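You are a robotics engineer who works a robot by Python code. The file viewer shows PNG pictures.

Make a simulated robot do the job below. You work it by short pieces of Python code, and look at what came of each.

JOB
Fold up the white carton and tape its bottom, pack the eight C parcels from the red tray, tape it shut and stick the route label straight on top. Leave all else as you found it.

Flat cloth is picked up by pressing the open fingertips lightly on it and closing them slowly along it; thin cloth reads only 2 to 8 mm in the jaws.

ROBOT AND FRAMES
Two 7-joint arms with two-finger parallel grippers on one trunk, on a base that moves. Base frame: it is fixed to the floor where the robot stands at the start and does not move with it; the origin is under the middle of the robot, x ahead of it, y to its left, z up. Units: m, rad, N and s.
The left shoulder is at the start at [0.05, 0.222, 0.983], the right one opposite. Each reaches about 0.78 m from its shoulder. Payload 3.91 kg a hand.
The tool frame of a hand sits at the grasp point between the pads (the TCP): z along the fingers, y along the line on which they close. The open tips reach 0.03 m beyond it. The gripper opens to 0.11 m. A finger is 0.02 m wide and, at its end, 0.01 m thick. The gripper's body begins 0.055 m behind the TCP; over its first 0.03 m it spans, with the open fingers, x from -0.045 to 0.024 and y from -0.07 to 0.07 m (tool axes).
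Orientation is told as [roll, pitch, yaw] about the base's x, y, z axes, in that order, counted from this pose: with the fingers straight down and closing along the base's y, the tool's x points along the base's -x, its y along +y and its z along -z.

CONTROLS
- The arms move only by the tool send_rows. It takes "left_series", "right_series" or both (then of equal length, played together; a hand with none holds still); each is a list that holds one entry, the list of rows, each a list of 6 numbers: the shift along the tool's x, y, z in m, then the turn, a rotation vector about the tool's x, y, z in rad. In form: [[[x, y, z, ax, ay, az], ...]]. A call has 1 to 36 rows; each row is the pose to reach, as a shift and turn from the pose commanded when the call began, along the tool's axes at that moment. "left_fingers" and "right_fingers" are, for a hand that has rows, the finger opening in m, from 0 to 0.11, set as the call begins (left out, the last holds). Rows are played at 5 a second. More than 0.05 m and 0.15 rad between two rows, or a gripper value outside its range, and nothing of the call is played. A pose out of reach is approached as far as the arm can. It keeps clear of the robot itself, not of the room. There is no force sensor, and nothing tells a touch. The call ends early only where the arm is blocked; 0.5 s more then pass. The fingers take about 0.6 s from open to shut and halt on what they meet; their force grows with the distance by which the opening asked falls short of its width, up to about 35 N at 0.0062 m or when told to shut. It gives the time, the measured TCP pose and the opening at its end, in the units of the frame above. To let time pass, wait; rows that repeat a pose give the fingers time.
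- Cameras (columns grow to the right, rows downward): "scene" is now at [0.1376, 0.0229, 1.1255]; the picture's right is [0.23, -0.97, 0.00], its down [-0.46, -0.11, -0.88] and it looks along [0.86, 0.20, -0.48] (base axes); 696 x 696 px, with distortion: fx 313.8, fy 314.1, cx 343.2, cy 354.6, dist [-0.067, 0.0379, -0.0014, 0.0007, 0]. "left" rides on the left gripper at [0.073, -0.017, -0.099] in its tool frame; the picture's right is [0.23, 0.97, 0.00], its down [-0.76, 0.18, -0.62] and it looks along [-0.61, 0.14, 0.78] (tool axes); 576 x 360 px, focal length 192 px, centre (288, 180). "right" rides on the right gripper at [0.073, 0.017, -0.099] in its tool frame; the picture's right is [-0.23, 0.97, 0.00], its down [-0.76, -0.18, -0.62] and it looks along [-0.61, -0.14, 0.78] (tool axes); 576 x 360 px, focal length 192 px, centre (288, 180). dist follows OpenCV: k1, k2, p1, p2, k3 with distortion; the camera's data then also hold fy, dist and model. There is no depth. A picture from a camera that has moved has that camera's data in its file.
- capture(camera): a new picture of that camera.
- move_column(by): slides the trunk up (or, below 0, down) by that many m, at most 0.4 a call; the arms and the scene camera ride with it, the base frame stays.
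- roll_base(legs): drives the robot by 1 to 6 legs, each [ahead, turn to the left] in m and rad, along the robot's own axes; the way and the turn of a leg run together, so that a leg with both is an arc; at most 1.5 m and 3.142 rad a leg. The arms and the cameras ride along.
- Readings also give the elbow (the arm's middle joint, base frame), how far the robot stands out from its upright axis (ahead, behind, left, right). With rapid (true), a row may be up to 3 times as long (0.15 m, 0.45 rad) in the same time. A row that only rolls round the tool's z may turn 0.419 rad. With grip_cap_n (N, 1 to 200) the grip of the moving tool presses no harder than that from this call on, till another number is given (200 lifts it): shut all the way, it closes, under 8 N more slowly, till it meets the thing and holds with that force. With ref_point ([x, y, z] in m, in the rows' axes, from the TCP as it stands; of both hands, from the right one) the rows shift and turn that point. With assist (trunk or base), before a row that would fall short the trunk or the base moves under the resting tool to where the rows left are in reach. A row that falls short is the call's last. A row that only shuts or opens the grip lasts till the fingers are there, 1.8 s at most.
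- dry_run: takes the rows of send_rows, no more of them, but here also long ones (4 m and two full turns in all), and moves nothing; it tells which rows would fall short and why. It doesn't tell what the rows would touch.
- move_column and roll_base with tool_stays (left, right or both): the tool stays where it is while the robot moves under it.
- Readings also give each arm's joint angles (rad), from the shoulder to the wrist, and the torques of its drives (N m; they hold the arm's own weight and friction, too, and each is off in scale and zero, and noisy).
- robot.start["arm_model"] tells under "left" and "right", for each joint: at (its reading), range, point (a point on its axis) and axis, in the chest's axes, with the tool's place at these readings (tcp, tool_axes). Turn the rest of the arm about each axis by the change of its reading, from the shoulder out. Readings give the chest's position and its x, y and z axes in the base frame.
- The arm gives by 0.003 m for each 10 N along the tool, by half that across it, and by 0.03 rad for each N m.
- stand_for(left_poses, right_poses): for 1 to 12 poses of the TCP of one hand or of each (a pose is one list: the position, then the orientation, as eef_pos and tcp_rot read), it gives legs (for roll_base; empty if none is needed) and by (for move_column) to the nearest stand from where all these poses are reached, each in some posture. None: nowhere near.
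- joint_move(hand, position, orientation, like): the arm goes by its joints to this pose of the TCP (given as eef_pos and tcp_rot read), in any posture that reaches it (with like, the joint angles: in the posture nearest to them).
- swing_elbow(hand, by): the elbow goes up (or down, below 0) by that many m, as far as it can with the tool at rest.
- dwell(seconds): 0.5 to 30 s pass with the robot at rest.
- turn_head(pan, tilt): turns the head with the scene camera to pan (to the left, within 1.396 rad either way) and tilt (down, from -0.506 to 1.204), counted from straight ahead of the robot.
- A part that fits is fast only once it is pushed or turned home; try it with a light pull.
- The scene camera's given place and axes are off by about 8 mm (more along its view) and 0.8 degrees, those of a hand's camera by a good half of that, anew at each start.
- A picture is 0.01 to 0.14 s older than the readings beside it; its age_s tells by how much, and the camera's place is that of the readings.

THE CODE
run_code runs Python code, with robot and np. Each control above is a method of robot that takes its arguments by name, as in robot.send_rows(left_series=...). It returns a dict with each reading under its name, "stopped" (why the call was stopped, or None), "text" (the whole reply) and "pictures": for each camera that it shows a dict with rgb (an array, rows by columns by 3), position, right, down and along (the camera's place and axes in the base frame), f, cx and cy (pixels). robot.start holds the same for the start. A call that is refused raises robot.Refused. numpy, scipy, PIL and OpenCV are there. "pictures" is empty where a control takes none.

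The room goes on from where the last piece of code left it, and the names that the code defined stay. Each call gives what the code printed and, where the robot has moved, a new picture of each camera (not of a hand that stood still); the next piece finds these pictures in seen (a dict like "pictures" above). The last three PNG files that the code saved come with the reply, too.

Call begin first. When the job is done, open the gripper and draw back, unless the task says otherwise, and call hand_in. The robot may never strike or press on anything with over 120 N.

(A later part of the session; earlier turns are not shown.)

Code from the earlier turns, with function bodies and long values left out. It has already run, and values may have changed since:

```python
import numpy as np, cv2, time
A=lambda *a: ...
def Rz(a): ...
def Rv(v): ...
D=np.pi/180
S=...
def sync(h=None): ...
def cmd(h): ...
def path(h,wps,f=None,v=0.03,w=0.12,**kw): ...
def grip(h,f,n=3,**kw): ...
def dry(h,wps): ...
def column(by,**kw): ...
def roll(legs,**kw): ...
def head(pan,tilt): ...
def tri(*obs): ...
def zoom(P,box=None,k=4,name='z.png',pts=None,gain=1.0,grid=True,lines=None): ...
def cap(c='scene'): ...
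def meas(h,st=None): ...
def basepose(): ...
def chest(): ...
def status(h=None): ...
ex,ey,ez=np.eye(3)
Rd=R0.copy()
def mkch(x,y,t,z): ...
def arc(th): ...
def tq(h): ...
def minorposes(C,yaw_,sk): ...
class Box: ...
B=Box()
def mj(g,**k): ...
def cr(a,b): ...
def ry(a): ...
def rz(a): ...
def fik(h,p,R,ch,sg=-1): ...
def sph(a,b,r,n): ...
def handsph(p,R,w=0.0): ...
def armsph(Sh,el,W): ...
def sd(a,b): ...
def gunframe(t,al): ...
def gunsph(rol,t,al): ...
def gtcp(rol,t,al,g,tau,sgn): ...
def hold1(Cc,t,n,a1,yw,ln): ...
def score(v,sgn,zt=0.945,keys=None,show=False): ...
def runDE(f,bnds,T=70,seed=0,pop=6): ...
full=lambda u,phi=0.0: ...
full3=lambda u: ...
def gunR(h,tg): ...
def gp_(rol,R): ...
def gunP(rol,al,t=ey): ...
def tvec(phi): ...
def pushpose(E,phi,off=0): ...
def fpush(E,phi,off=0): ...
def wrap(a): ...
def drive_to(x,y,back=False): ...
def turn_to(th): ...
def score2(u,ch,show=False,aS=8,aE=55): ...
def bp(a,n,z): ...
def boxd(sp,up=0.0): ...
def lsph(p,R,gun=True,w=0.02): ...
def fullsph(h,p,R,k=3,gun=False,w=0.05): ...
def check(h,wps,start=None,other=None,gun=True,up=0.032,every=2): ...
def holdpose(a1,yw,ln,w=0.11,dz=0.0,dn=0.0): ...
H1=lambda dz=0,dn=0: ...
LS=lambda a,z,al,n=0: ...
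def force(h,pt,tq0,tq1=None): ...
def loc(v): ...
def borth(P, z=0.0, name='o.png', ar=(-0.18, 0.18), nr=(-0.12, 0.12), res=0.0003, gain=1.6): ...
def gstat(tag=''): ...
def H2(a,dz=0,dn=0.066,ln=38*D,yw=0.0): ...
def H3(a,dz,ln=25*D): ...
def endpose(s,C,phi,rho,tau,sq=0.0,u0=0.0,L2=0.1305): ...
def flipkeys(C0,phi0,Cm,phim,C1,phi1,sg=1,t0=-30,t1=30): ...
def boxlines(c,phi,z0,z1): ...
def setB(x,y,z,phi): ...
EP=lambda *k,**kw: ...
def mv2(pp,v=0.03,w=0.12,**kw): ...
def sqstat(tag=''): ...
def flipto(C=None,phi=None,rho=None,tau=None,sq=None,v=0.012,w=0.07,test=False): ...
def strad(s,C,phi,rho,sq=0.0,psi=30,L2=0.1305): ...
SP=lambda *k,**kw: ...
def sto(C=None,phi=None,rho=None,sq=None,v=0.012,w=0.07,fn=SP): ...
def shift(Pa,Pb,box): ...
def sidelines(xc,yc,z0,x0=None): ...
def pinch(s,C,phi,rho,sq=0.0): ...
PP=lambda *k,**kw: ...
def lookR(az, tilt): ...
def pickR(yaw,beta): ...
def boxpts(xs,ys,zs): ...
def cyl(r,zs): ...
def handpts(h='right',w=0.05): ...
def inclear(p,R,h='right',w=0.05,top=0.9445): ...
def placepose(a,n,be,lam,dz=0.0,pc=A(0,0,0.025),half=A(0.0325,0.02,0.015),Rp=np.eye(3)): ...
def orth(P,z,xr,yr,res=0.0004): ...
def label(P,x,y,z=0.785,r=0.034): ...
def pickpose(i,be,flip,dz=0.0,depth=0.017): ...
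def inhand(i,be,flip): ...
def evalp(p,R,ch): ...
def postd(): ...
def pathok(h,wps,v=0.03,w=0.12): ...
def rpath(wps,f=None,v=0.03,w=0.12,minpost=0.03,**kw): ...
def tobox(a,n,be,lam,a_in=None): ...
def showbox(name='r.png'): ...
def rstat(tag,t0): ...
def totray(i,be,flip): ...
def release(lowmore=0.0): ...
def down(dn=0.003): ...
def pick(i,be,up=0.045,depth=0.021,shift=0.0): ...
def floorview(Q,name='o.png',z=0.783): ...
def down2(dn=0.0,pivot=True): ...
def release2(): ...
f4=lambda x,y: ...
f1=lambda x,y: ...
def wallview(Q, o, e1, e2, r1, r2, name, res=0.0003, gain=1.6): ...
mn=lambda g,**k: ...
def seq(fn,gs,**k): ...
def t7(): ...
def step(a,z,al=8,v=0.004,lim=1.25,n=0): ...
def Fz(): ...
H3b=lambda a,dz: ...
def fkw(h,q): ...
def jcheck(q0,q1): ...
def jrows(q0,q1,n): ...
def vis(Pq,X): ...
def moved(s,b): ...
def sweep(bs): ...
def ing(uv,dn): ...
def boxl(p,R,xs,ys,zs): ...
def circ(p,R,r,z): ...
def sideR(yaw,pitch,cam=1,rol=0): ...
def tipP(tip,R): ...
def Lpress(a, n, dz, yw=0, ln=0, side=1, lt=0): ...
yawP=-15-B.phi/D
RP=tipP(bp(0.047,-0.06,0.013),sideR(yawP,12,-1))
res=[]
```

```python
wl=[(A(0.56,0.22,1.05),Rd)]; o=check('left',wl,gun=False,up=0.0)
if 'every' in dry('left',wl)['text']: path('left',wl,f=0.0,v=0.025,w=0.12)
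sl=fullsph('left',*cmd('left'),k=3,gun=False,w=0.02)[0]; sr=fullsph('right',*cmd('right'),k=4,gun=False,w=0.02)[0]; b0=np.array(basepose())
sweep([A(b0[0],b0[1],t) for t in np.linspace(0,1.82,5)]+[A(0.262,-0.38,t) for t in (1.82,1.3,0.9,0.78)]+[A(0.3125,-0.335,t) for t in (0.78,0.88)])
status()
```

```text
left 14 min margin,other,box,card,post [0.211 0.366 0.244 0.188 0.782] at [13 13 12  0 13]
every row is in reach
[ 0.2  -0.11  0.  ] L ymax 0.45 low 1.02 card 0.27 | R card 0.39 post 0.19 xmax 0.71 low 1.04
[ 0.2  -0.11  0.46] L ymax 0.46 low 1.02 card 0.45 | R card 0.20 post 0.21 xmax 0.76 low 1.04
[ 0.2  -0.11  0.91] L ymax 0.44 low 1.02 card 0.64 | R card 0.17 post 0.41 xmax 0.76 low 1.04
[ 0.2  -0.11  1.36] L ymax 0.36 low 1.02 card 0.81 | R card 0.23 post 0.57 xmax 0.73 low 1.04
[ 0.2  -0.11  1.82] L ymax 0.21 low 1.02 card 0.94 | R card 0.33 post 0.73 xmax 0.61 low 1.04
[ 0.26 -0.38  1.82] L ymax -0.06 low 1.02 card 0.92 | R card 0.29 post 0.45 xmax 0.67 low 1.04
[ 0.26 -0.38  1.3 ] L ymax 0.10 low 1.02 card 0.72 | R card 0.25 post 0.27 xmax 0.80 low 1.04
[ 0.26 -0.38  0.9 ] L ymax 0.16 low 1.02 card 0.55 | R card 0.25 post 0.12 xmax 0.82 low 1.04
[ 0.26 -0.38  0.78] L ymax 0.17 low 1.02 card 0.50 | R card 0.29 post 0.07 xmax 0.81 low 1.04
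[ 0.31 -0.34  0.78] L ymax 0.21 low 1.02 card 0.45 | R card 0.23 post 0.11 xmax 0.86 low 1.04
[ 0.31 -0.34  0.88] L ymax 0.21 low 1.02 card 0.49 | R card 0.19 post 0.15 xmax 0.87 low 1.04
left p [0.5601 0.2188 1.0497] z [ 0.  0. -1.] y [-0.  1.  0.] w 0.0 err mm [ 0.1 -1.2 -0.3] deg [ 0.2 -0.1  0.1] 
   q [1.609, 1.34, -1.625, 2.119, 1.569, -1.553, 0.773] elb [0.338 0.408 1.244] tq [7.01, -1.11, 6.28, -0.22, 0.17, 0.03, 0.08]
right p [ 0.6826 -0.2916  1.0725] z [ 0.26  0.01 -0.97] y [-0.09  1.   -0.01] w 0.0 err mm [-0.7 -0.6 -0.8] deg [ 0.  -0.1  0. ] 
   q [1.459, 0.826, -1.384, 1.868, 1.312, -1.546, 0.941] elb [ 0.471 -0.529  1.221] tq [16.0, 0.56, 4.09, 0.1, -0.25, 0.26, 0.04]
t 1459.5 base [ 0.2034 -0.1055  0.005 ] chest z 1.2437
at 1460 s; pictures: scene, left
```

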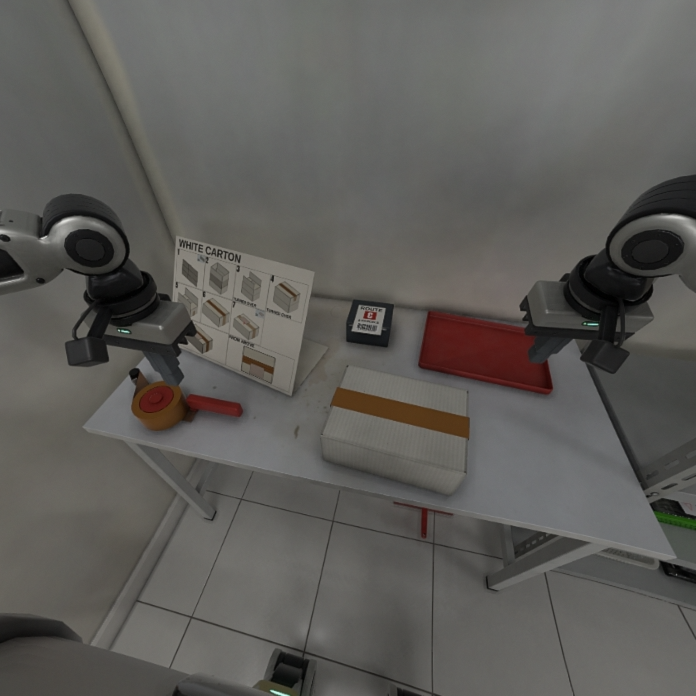

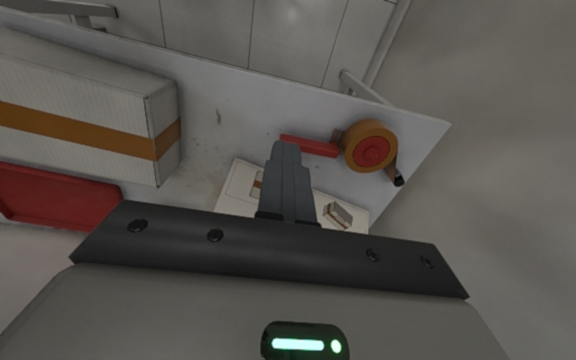

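```python
drive_to(0.258,-0.375,back=True)
turn_to(0.80)
b=basepose(); d=(0.3105-b[0])/np.cos(b[2]); print(d)
roll([[float(min(d,0.08)),0]]); turn_to(0.88); head(-0.55,0.8)
status()
ch=chest(); ch2=(A(ch[0][0],ch[0][1],1.16),ch[1])
for pose,c_ in ((tipP((0.90,-0.05,1.0),sideR(80,20,-1)),ch),(tipP((0.93,-0.07,0.90),sideR(75,15,-1)),ch2),(tipP((0.935,-0.065,0.83),sideR(75,12,-1)),ch2),(tipP((0.944,-0.027,0.8275),sideR(75,5,-1)),ch2)):
    q,m,el,Sh=fik('right',*pose,c_); print(np.round(pose[0],3))
    for k in(2,3,4,5): print('   ',np.round(q[k],2),round(m[k],2),np.round(el[k],2))
```

```text
at [ 0.2704 -0.3745  1.807 ]
at [ 0.2705 -0.3745  0.79  ]
0.056786259102655036
at [ 0.3124 -0.3328  0.874 ]
left p [0.2901 0.1427 1.0488] z [-0.  0. -1.] y [-0.77  0.64  0.  ] w 0.0 err mm [-0.4  0.2  0.1] deg [0. 0. 0.] 
   q [1.602, 1.34, -1.62, 2.117, 1.567, -1.553, 0.775] elb [0.007 0.093 1.244] tq [7.31, -0.6, 6.14, 0.13, 0.16, 0.03, 0.07]
right p [ 0.7595 -0.0895  1.0729] z [ 0.16  0.21 -0.97] y [-0.82  0.58 -0.01] w 0.0 err mm [-0.3  0.   0.1] deg [ 0.  -0.  -0.1] 
   q [1.457, 0.826, -1.381, 1.869, 1.312, -1.548, 0.941] elb [ 0.804 -0.407  1.224] tq [16.0, 0.37, 4.11, 0.09, -0.26, 0.26, 0.07]
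t 1473.3 base [ 0.3124 -0.3328  0.874 ] chest z 1.2437
[ 0.895 -0.078  1.01 ]
    [ 0.37  0.87 -0.41  1.62  1.39 -0.48 -2.07] 0.89 [ 0.74 -0.51  1.07]
    [ 0.54  1.03 -0.74  1.62  1.51 -0.29 -2.01] 0.89 [ 0.76 -0.52  1.11]
    [ 0.87  1.13 -1.21  1.62  1.76 -0.09 -2.07] 0.89 [ 0.78 -0.52  1.16]
    [ 1.32  1.15 -1.8   1.62 -1.72 -0.11  1.58] 0.76 [ 0.8 -0.5  1.2]
[ 0.923 -0.098  0.908]
    [ 0.28  0.85 -0.35  1.54  1.59 -0.34 -2.31] 0.69 [ 0.73 -0.52  0.97]
    [ 0.42  1.01 -0.65  1.54  1.9  -0.16 -2.44] 0.57 [ 0.75 -0.53  1.01]
    [ 0.71  1.12 -1.09  1.54 -2.49 -0.08  2.13] 0.38 [ 0.78 -0.53  1.06]
    [ 1.13  1.16 -1.67  1.54 -1.71 -0.24  1.53] 0.89 [ 0.79 -0.51  1.1 ]
[ 0.927 -0.093  0.836]
    [ 0.3   0.74 -0.44  1.28  2.36 -0.31  3.1 ] -0.1 [ 0.71 -0.5   0.95]
    [ 0.43  0.87 -0.75  1.28  3.08 -0.24  2.57] -0.21 [ 0.74 -0.5   0.98]
    [ 0.63  0.96 -1.12  1.28 -2.45 -0.3   2.  ] 0.42 [ 0.76 -0.5   1.01]
    [ 0.89  0.99 -1.55  1.28 -1.98 -0.42  1.73] 0.88 [ 0.78 -0.48  1.05]
[ 0.936 -0.056  0.83 ]
    [ 0.47  0.65 -0.61  1.03  2.95 -0.41  2.52] -0.09 [ 0.72 -0.45  0.95]
    [ 0.58  0.74 -0.91  1.03 -2.81 -0.42  2.19] 0.05 [ 0.74 -0.45  0.97]
    [ 0.74  0.8  -1.24  1.03 -2.35 -0.49  1.94] 0.51 [ 0.76 -0.45  1.  ]
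    [ 0.92  0.82 -1.6   1.03 -2.   -0.6   1.79] 0.68 [ 0.78 -0.44  1.03]
at 1473 s; pictures: scene, right, left
```

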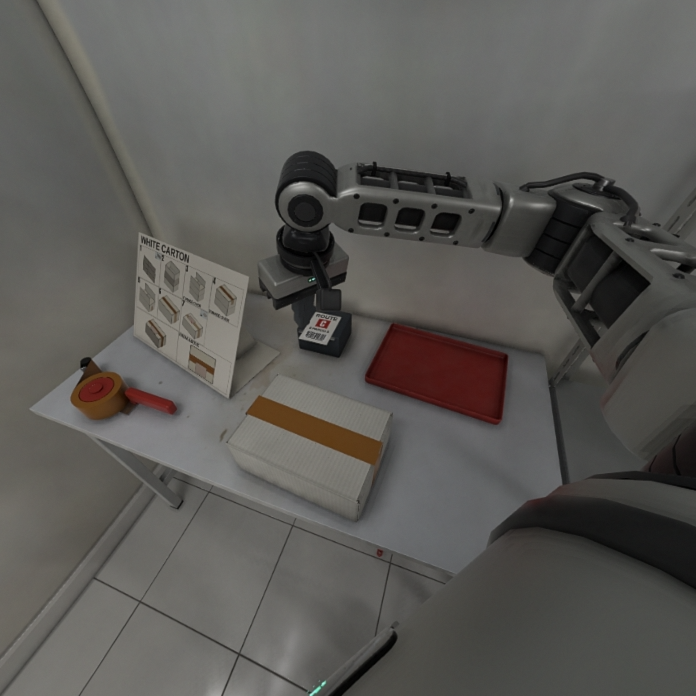

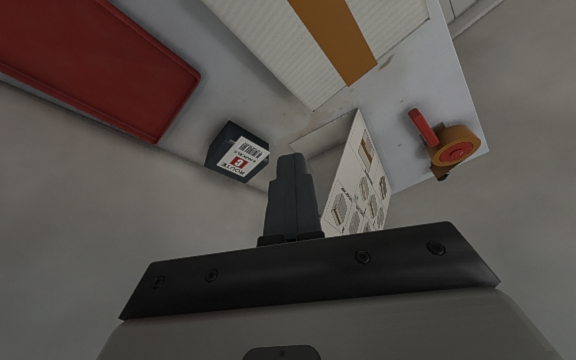

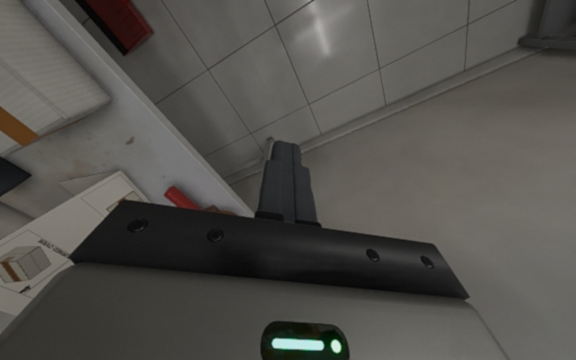

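```python
PRE=tipP((0.90,-0.04,0.985),sideR(75,3,-1))
q,m,el,Sh=fik('right',*PRE,chest()); print(np.round(q[3:],2))
qa=np.array(S.last['right_joint angles']); qe=(q[4]+q[5])/2; qm=(qa+qe)/2; qm[5]=-0.85
def jr(h,q0,q1,n): return [fkw(h,q0+(q1-q0)*s) for s in np.linspace(0,1,n+1)[1:]]
tr=jr('right',qa,qm,8)+jr('right',qm,qe,8)[:-1]+[PRE]
for p,R in tr:
    hp=p+handpts('right',0.03)@R.T; print(np.round(p,3),np.round(R[:,2],2),'xmax %.2f zmin %.2f'%(hp[:,0].max(),hp[:,2].min()))
o=check('right',tr,gun=False,up=0.0); print(pathok('right',tr))
```

```text
[[ 0.44  0.92 -0.78  1.51 -2.32 -0.19  1.74]
 [ 0.7   1.02 -1.19  1.51 -1.82 -0.35  1.41]
 [ 1.04  1.04 -1.68  1.51 -1.58 -0.53  1.36]]
[ 0.794 -0.073  1.069] [ 0.28  0.3  -0.91] xmax 0.86 zmin 1.04
[ 0.828 -0.06   1.068] [ 0.41  0.37 -0.83] xmax 0.88 zmin 1.04
[ 0.859 -0.051  1.071] [ 0.52  0.44 -0.73] xmax 0.90 zmin 1.04
[ 0.885 -0.043  1.077] [ 0.61  0.5  -0.62] xmax 0.92 zmin 1.04
[ 0.907 -0.038  1.084] [ 0.68  0.55 -0.49] xmax 0.95 zmin 1.03
[ 0.922 -0.034  1.091] [ 0.72  0.59 -0.36] xmax 0.96 zmin 1.02
[ 0.931 -0.031  1.097] [ 0.73  0.64 -0.24] xmax 0.97 zmin 1.01
[ 0.935 -0.028  1.099] [ 0.71  0.69 -0.14] xmax 0.97 zmin 1.00
[ 0.938 -0.031  1.1  ] [ 0.69  0.72 -0.05] xmax 0.98 zmin 0.99
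[ 0.937 -0.033  1.096] [0.65 0.76 0.02] xmax 0.98 zmin 0.99
[ 0.932 -0.035  1.089] [0.59 0.8  0.07] xmax 0.97 zmin 0.98
[ 0.925 -0.037  1.078] [0.53 0.84 0.1 ] xmax 0.96 zmin 0.97
[ 0.916 -0.041  1.061] [0.46 0.88 0.1 ] xmax 0.96 zmin 0.97
[ 0.906 -0.046  1.041] [0.38 0.92 0.07] xmax 0.97 zmin 0.96
[ 0.896 -0.054  1.016] [0.31 0.95 0.02] xmax 0.97 zmin 0.94
[ 0.892 -0.069  0.987] [ 0.26  0.96 -0.05] xmax 0.97 zmin 0.92
right 32 min margin,other,box,card,post [0.599 0.373 0.095 0.091 0.072] at [ 0  0 31  8 31]
0.059
at 1473 s; pictures: none, as the robot has not moved
```

```python
rpath(tr[:8],v=0.03,w=0.1); print(np.round(S.last['right_joint angles'],2),postd())
rpath(tr[8:],f=0.03,v=0.03,w=0.1); status('right'); print(postd())
```

```text
[ 1.23  0.93 -1.5   1.69 -0.19 -0.86  1.21] 0.162
right p [ 0.8926 -0.0668  0.9864] z [ 0.26  0.96 -0.05] y [-0.01 -0.05 -1.  ] w 0.0301 err mm [ 0.3  2.1 -0.2] deg [-0.1 -0.1  0. ] 
   q [1.114, 1.035, -1.778, 1.51, -1.539, -0.567, 1.351] elb [ 0.793 -0.482  1.168] tq [13.92, 2.99, 3.74, 0.55, -0.26, -1.08, 0.04]
t 1481.5 base [ 0.3124 -0.3328  0.874 ] chest z 1.2438
0.124
at 1481 s; pictures: scene, right
```

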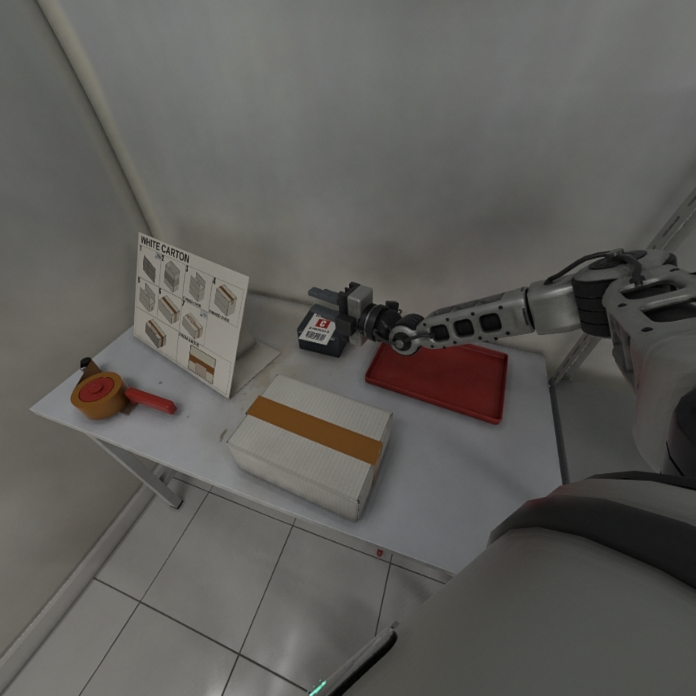

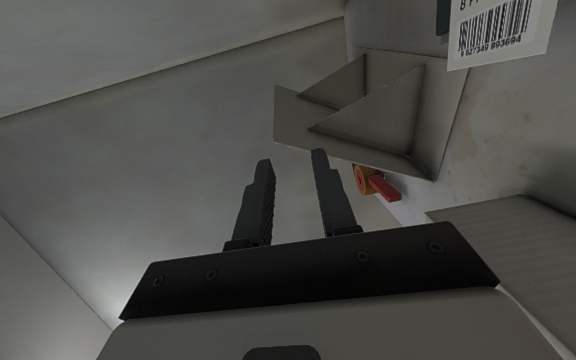

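```python
Q1=cap('right')
column(1.166-chest()[0][2]); sync() if False else None
status('right'); Q2=cap('right')
wr=[tipP((0.90,-0.045,0.87),sideR(75,5,-1))]; check('right',wr,gun=False,up=0.0)
rpath(wr,v=0.01,w=0.05); status('right'); print(postd()); Q3=cap('right')
C0=[A(0.9335,-0.0495,0.8275),A(0.9335,0.0265,0.8275),A(1.048,0.0265,0.8275),A(1.048,-0.0495,0.8275)]
zoom(Q2,(300,0,576,200),3.5,'a.png',gain=1.8,pts=C0); zoom(Q3,(250,0,526,200),3.5,'b.png',gain=1.8,pts=C0)
```

```text
right p [ 0.8926 -0.0677  0.9098] z [ 0.26  0.96 -0.05] y [-0.01 -0.05 -1.  ] w 0.0301 err mm [0. 0. 0.] deg [0. 0. 0.] 
   q [1.136, 1.035, -1.803, 1.515, -1.524, -0.572, 1.349] elb [ 0.796 -0.481  1.087] tq [13.87, 2.98, 3.65, 0.32, -0.29, -1.09, 0.08]
t 1483.0 base [ 0.3124 -0.3328  0.874 ] chest z 1.1637
right 2 min margin,other,box,card,post [0.917 0.543 0.03  0.16  0.073] at [1 0 1 0 0]
right p [ 0.8924 -0.073   0.8746] z [ 0.26  0.96 -0.08] y [-0.02 -0.08 -1.  ] w 0.0301 err mm [0.1 0.8 2. ] deg [ 0.2 -0.1  0. ] 
   q [1.079, 0.993, -1.82, 1.436, -1.578, -0.609, 1.398] elb [ 0.794 -0.473  1.074] tq [15.04, 3.38, 3.64, 0.23, -0.26, -0.93, 0.07]
t 1485.0 base [ 0.3124 -0.3328  0.874 ] chest z 1.1637
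0.132
at 1485 s; pictures: scene, right, left, a.png, b.png
```

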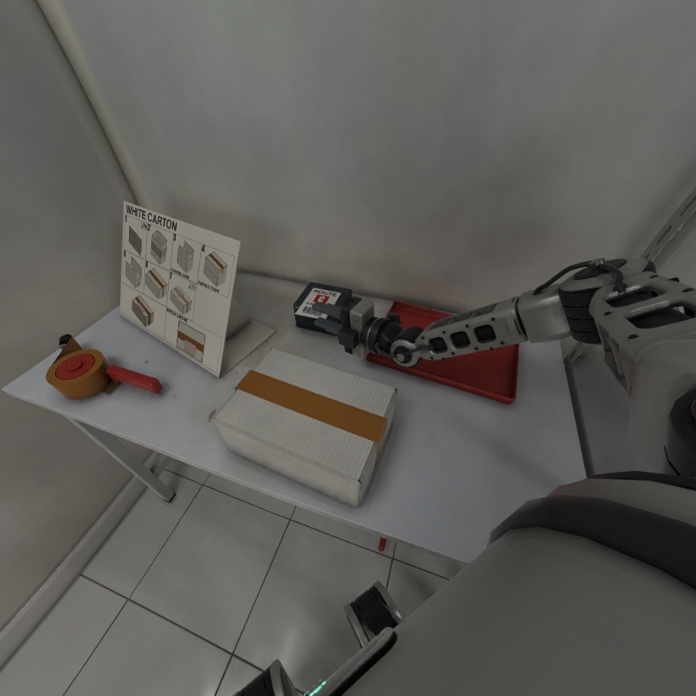

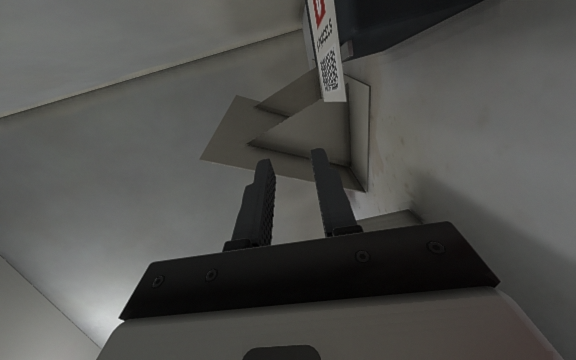

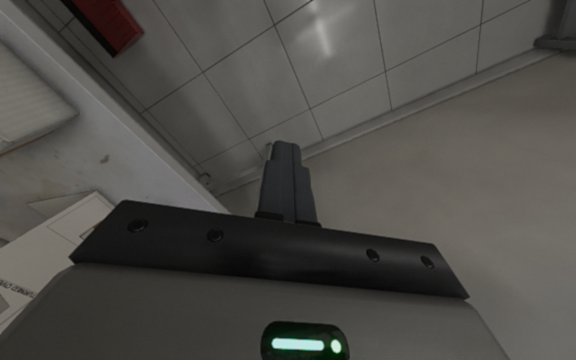

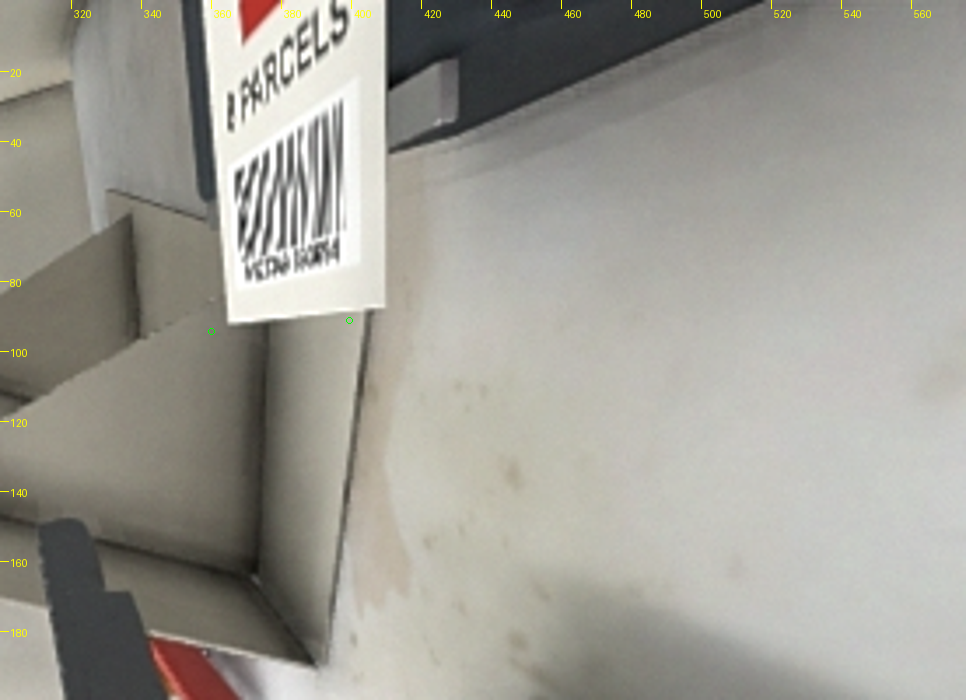

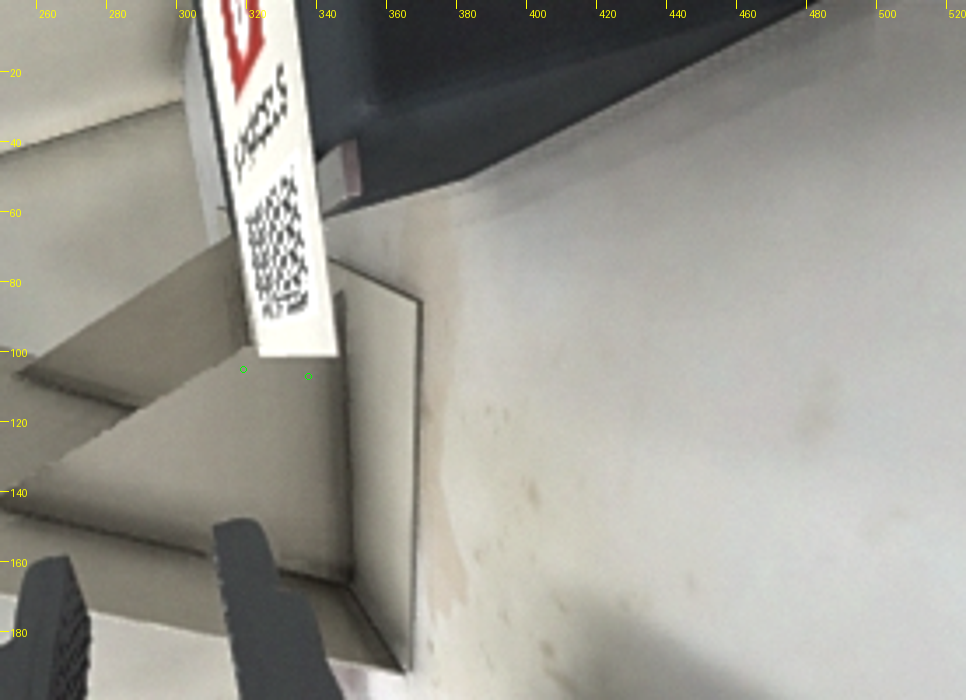

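```python
p,R=meas('right'); w_=S.last['right_width']
tp=[p+R@A(x,s*w_/2,0.03) for x in(0.01,-0.01) for s in(-1,1)]
zoom(Q3,(235,135,345,215),9,'a.png',gain=2.5,pts=tp)
zoom(Q1,(430,30,570,90),7,'b.png',gain=1.6,pts=C0)
print('right corner',tri((Q2,409.5,87.3),(Q3,346,101.3),(Q1,546.5,53.3)))
print('left corner',tri((Q2,364.8,92),(Q3,323.7,101.3),(Q1,447.3,70.8)))
print('bar end',tri((Q2,430.6,34.5),(Q3,352.5,55.3)),tri((Q2,430,17),(Q3,351.5,39.5)),tri((Q2,425.3,35),(Q3,348,55.5)))
```

```text
right corner (array([ 0.9353, -0.0526,  0.8226]), [0.9, 0.8, 0.2])
left corner (array([0.9355, 0.0222, 0.8234]), [1.1, 0.7, 0.3])
bar end (array([ 0.9591, -0.0646,  0.8192]), [1.0, 1.0]) (array([ 0.9672, -0.0616,  0.8178]), [1.0, 1.0]) (array([ 0.9596, -0.0643,  0.8216]), [1.1, 1.1])
at 1485 s; pictures: a.png, b.png
```

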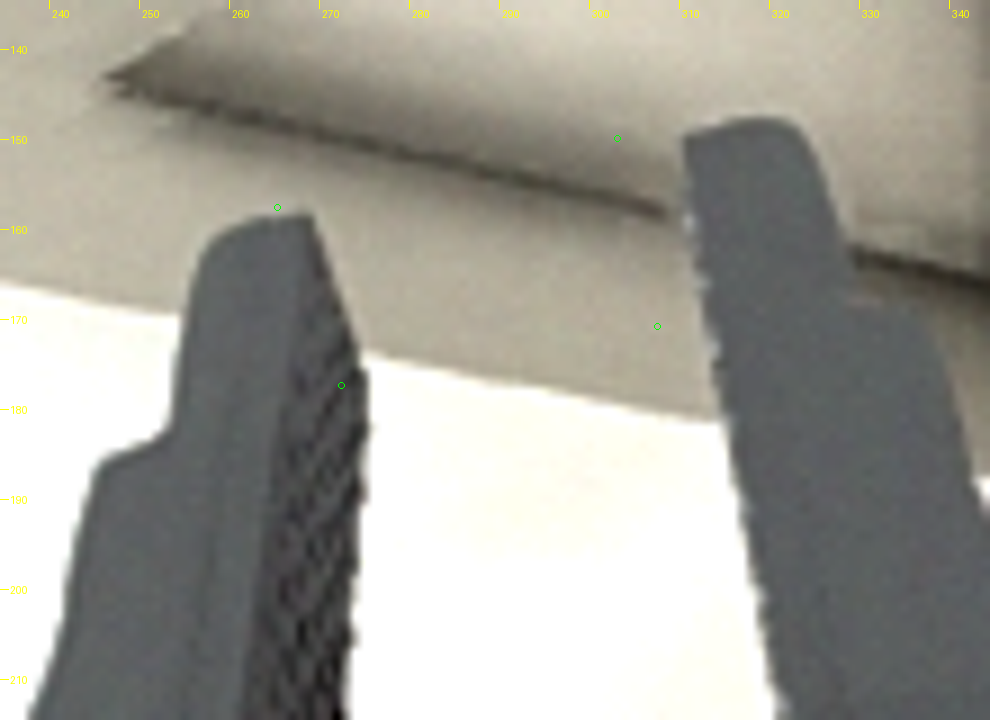

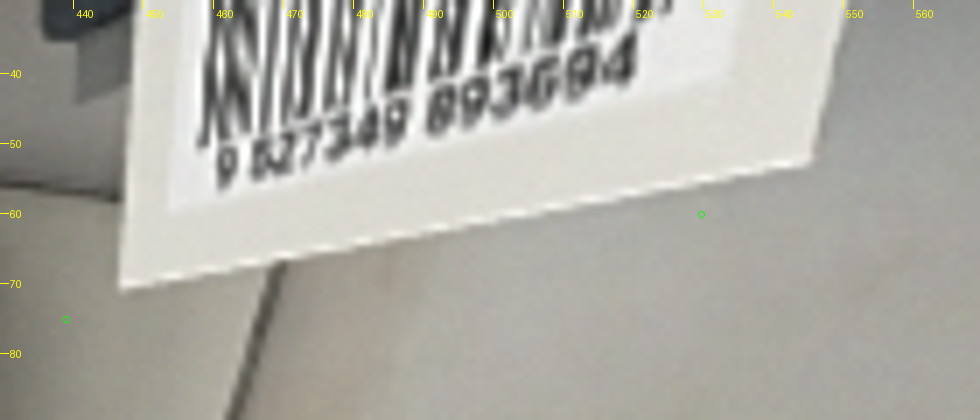

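```python
RS=sideR(75,5,-1)
wr=[tipP((0.905,-0.032,0.845),RS),tipP((0.91,-0.030,0.827),RS)]; check('right',wr,gun=False,up=0.0)
for p,R in wr:
    hp=p+handpts('right',0.03)@R.T; ov=(hp[:,0]>0.895)&(hp[:,1]<-0.15); print('low %.3f over tray %.3f'%(hp[:,2].min(),hp[ov,2].min()))
rpath(wr,v=0.006,w=0.05); status('right'); print(postd()); Q4=cap('right')
zoom(Q4,(200,40,400,240),5,'a.png',gain=2.0)
P=cap('scene'); zoom(P,(270,270,450,410),6,'z.png',gain=1.6)
```

```text
right 2 min margin,other,box,card,post [0.73  0.555 0.027 0.162 0.095] at [1 0 0 0 0]
low 0.783 over tray 0.785
low 0.765 over tray 0.767
right p [ 0.9022 -0.0603  0.8337] z [ 0.26  0.96 -0.08] y [-0.02 -0.08 -1.  ] w 0.0301 err mm [-0.1 -1.4  4.1] deg [ 0.2 -0.2  0.1] 
   q [1.023, 0.855, -1.843, 1.211, -1.665, -0.677, 1.529] elb [ 0.788 -0.439  1.051] tq [15.2, 3.78, 3.21, 0.1, -0.07, -1.07, 0.03]
t 1487.0 base [ 0.3124 -0.3328  0.874 ] chest z 1.1637
0.159
at 1487 s; pictures: scene, right, a.png, z.png
```

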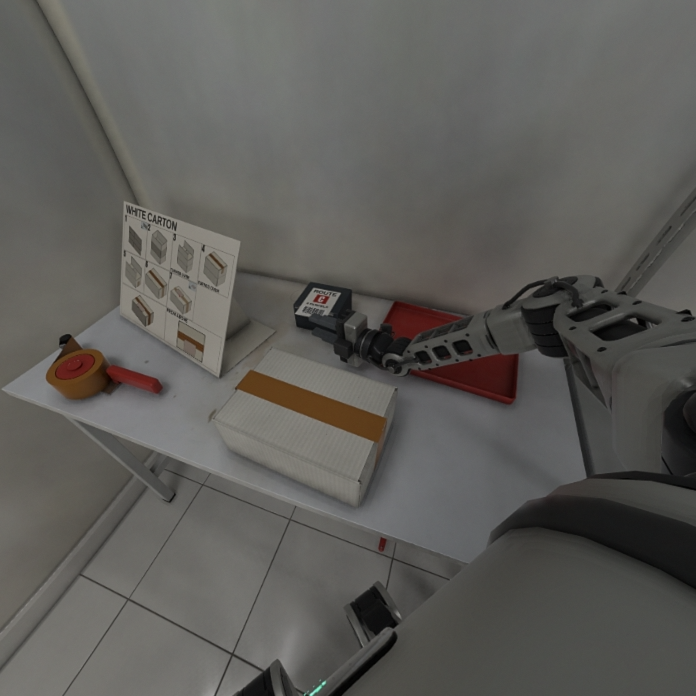

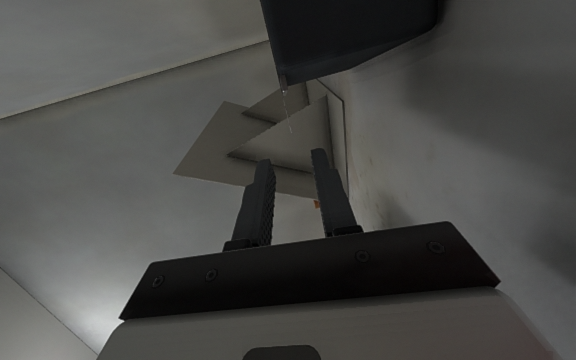

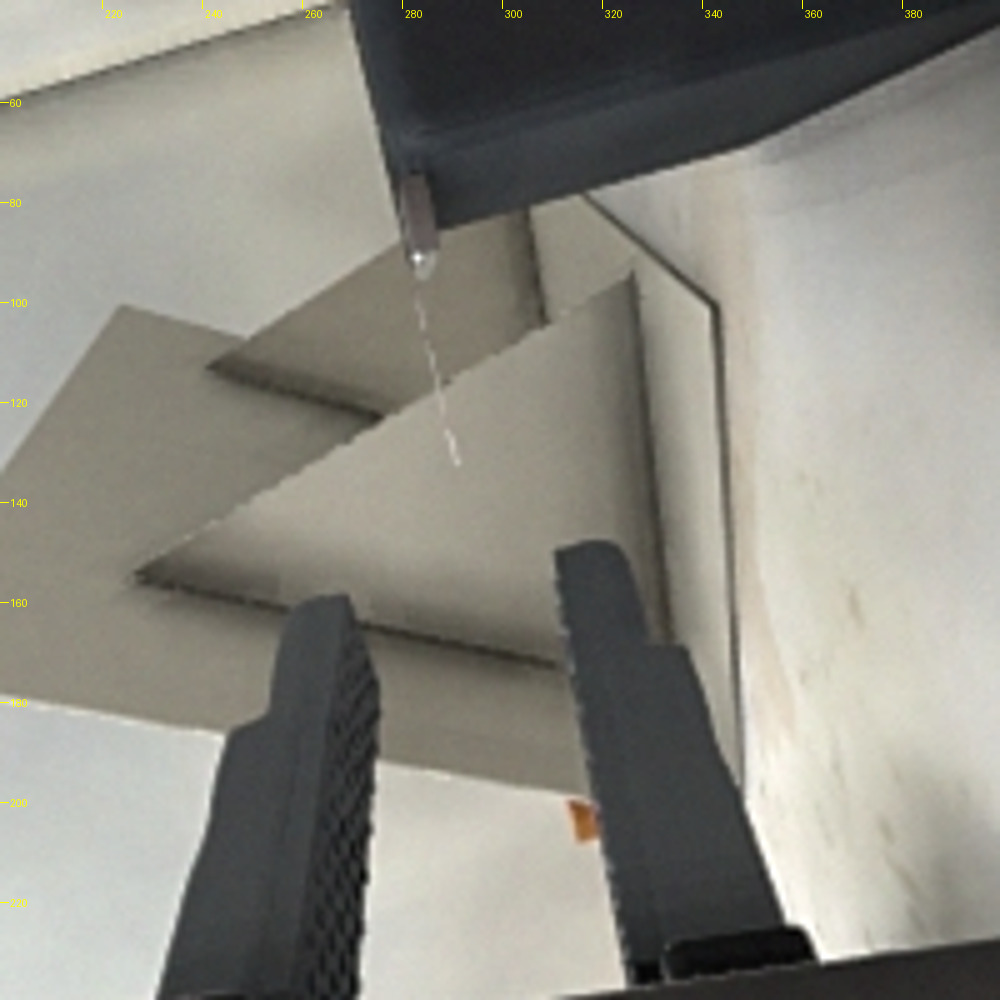

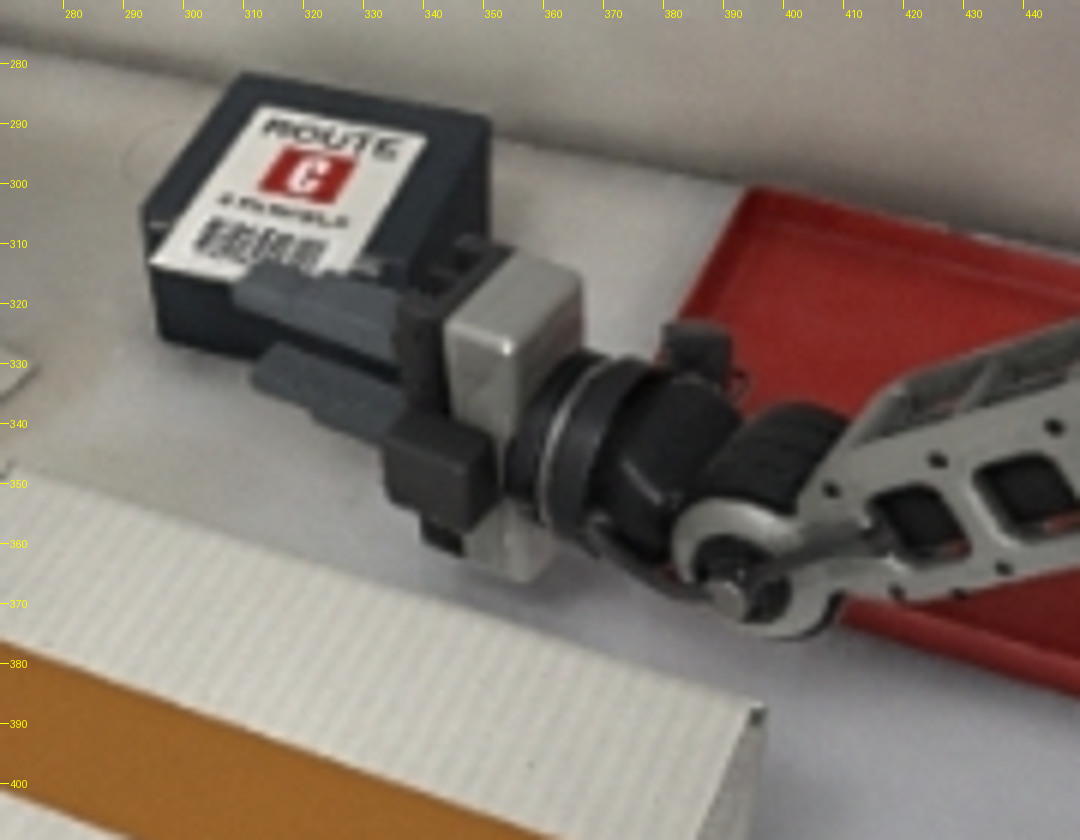

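```python
tr0=tq('right')
rpath([tipP((0.93,-0.028,0.8262),RS)],v=0.004); rpath([tipP((0.9445,-0.027,0.8258),RS)],v=0.003); status('right')
p,R=meas('right'); print('tip',np.round(p+0.03*R[:,2],4),'F',np.round(force('right',p,tr0),1)); Q5=cap('right')
zoom(Q5,(230,90,370,230),7,'a.png',gain=2.2)
P=cap('scene'); zoom(P,(280,270,400,380),8,'z.png',gain=1.6)
```

```text
right p [ 0.9377 -0.0539  0.8306] z [ 0.26  0.96 -0.08] y [-0.02 -0.08 -1.  ] w 0.0301 err mm [0.9 1.9 2.2] deg [ 0.2 -0.2  0. ] 
   q [1.054, 0.785, -1.895, 1.012, -1.778, -0.707, 1.742] elb [ 0.785 -0.421  1.045] tq [17.04, 3.23, 2.75, -0.46, -0.02, -1.05, 0.06]
t 1489.9 base [ 0.3124 -0.3328  0.874 ] chest z 1.1637
tip [ 0.9454 -0.025   0.8281] F [-1.4 -1.7  0.4]
at 1490 s; pictures: scene, right, a.png, z.png
```

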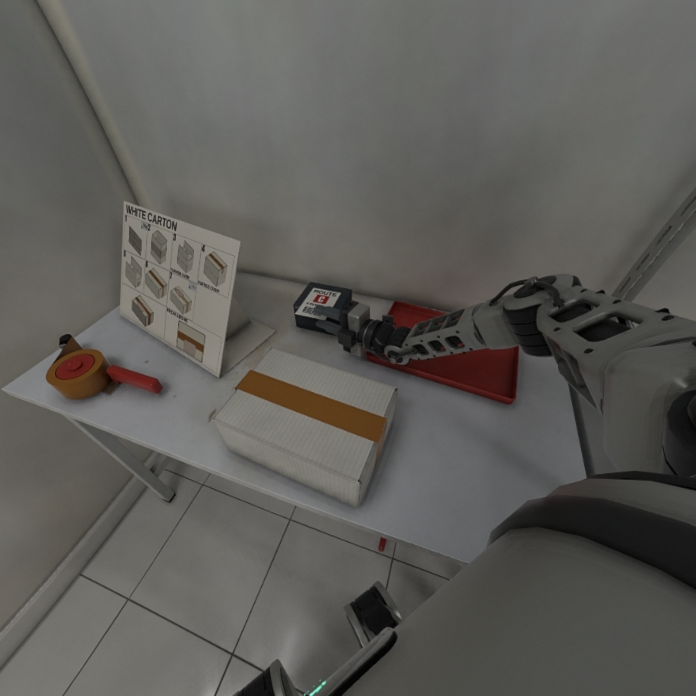

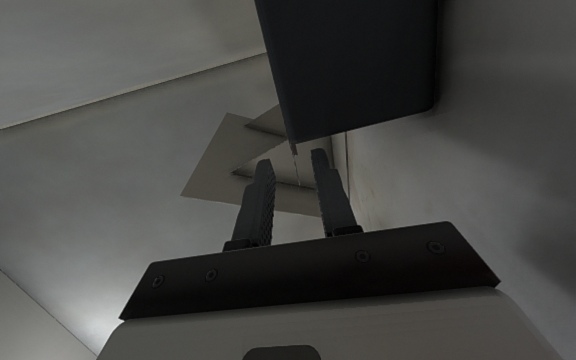

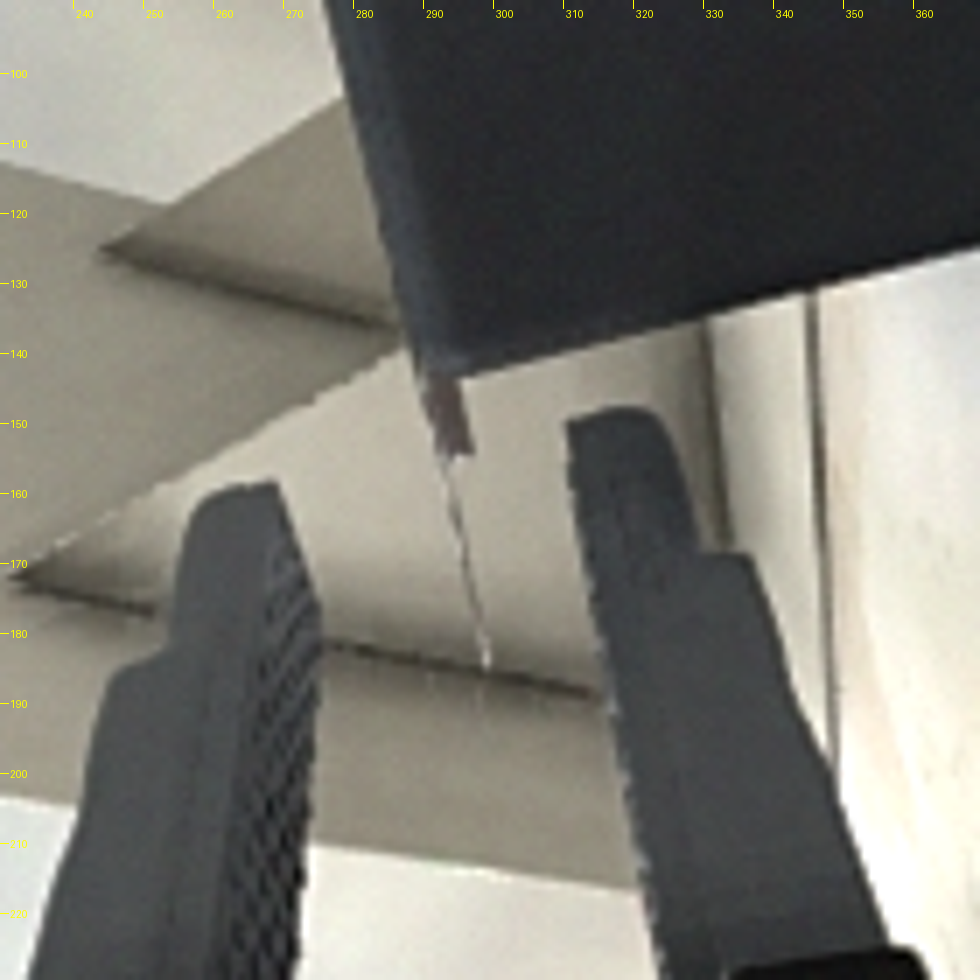

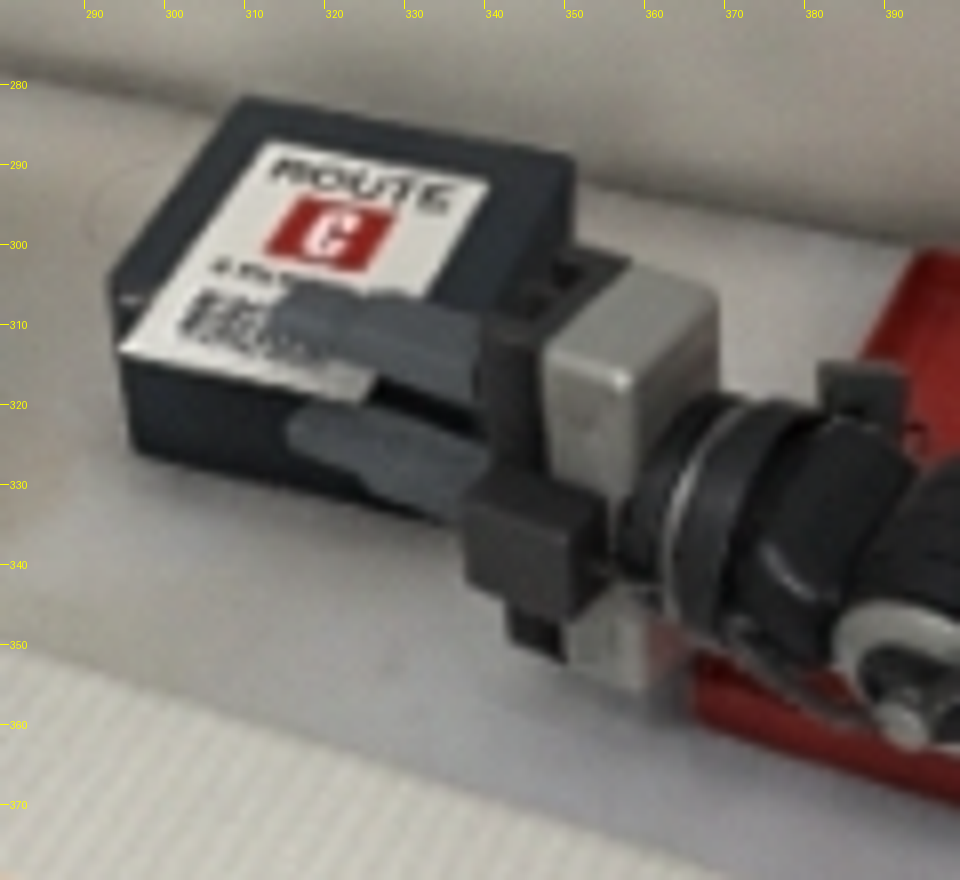

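```python
grip('right',0.012,n=3); Q6=cap('right')
grip('right',0.0,n=6,grip_cap_n=20); status('right'); Q7=cap('right')
p,R=meas('right'); print('F',np.round(force('right',p,tr0),1))
zoom(Q6,(230,90,370,230),5,'a.png',gain=2.2); zoom(Q7,(230,90,370,230),5,'b.png',gain=2.2)
P=cap('scene'); zoom(P,(280,270,400,380),8,'z.png',gain=1.6)
```

```text
right p [ 0.9359 -0.0554  0.8298] z [ 0.26  0.96 -0.08] y [-0.02 -0.08 -1.  ] w 0.0 err mm [-0.9  0.5  1.4] deg [ 0.3 -0.3  0. ] 
   q [1.052, 0.787, -1.894, 1.012, -1.778, -0.71, 1.74] elb [ 0.785 -0.421  1.045] tq [14.1, 3.57, 2.31, -0.3, 0.07, -0.38, 0.09]
t 1492.5 base [ 0.3124 -0.3328  0.874 ] chest z 1.1637
F [-1.9 -1.8  3.7]
at 1493 s; pictures: scene, right, a.png, b.png, z.png
```

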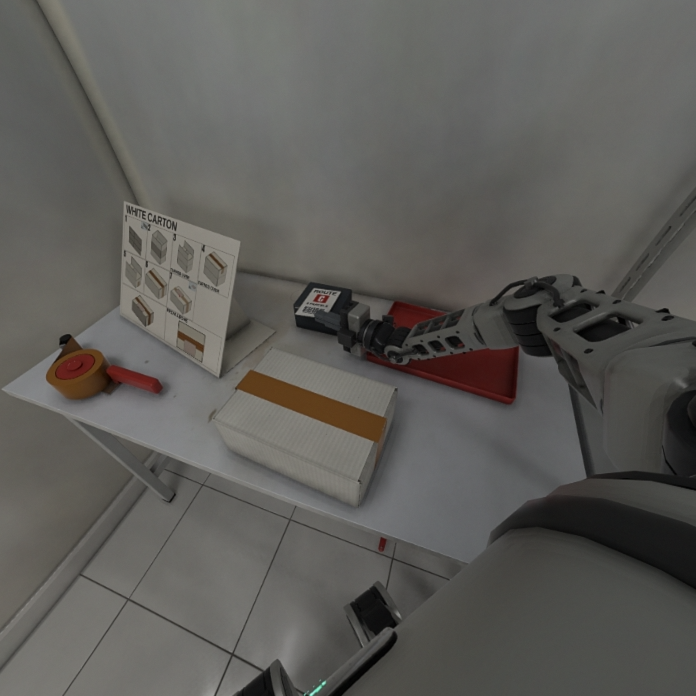

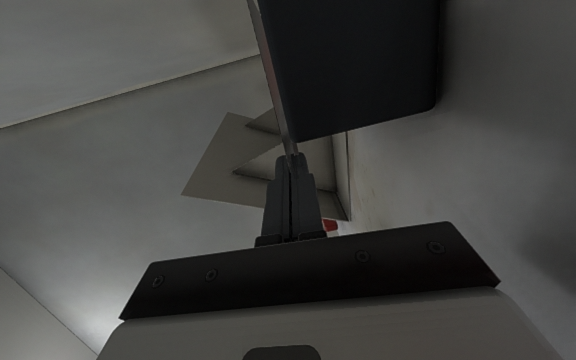

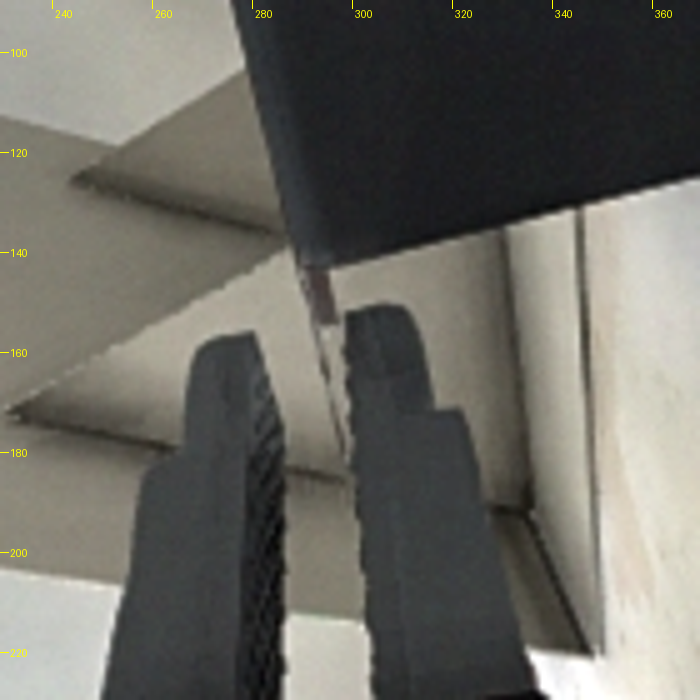

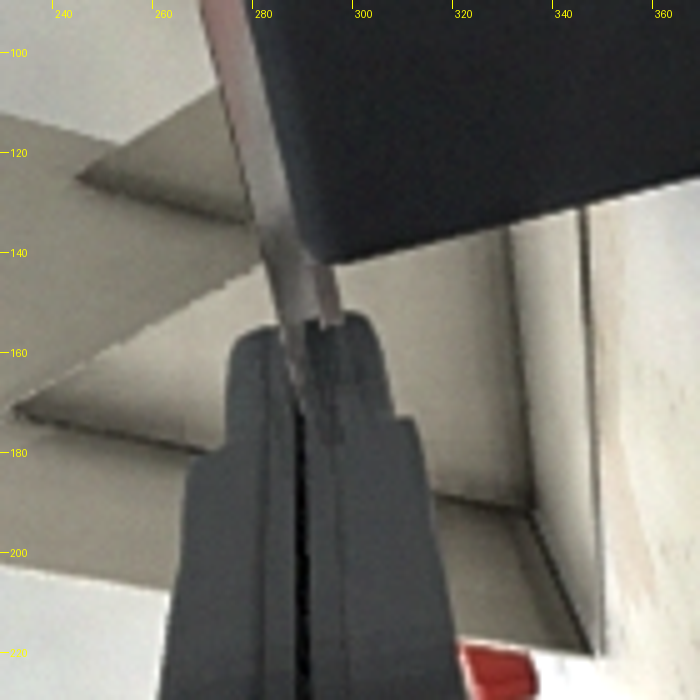

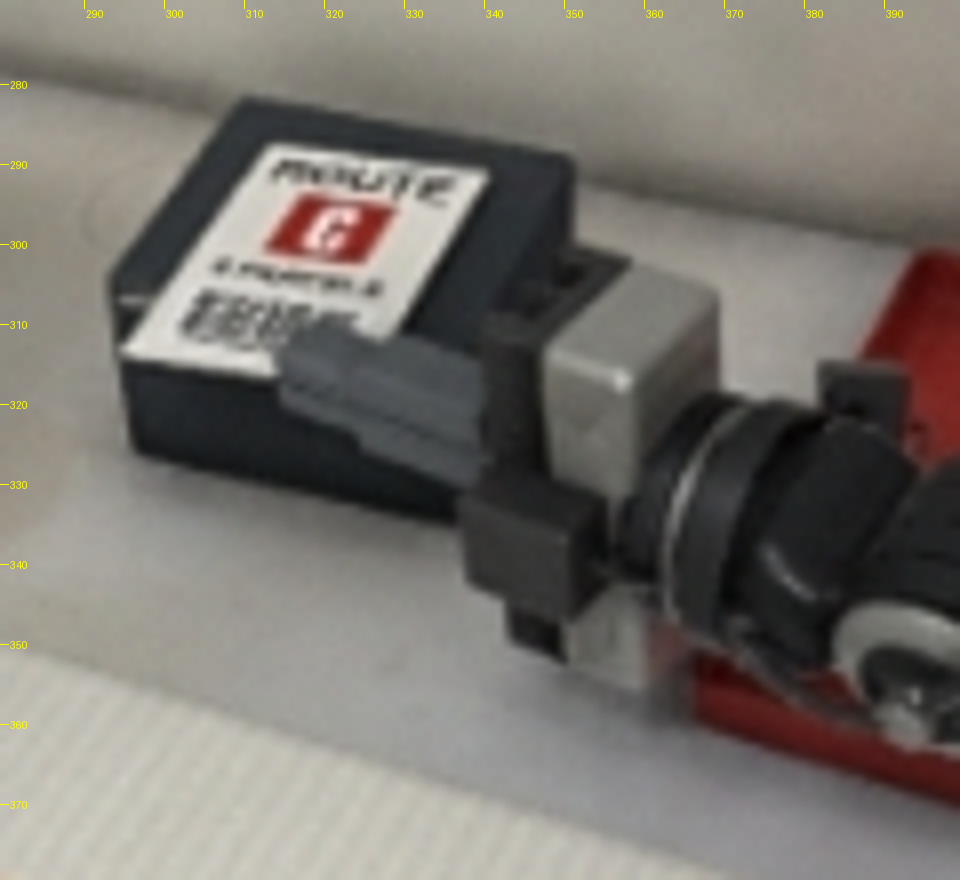

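```python
pc,Rc=cmd('right')
for d in (A(-0.002,0,0.005),A(-0.006,0,0.012),A(-0.015,0,0.025)):
    rpath([(pc+d,Rc)],v=0.002); p,R=meas('right'); print(np.round(p-pc,4),'F',np.round(force('right',p,tr0),1),S.last['right_width'])
Q8=cap('right'); zoom(Q8,(200,0,440,230),4,'b.png',gain=2.2)
P=cap('scene'); zoom(P,(270,260,400,380),8,'z.png',gain=1.6)
```

```text
[-0.0029  0.0014  0.0052] F [-1.8 -1.7  0.5] 0.0
[-0.0065  0.0008  0.014 ] F [-1.4 -1.4  0.6] 0.0
[-0.017   0.0018  0.0272] F [-0.7 -0.7  0.3] 0.0
at 1497 s; pictures: scene, right, b.png, z.png
```

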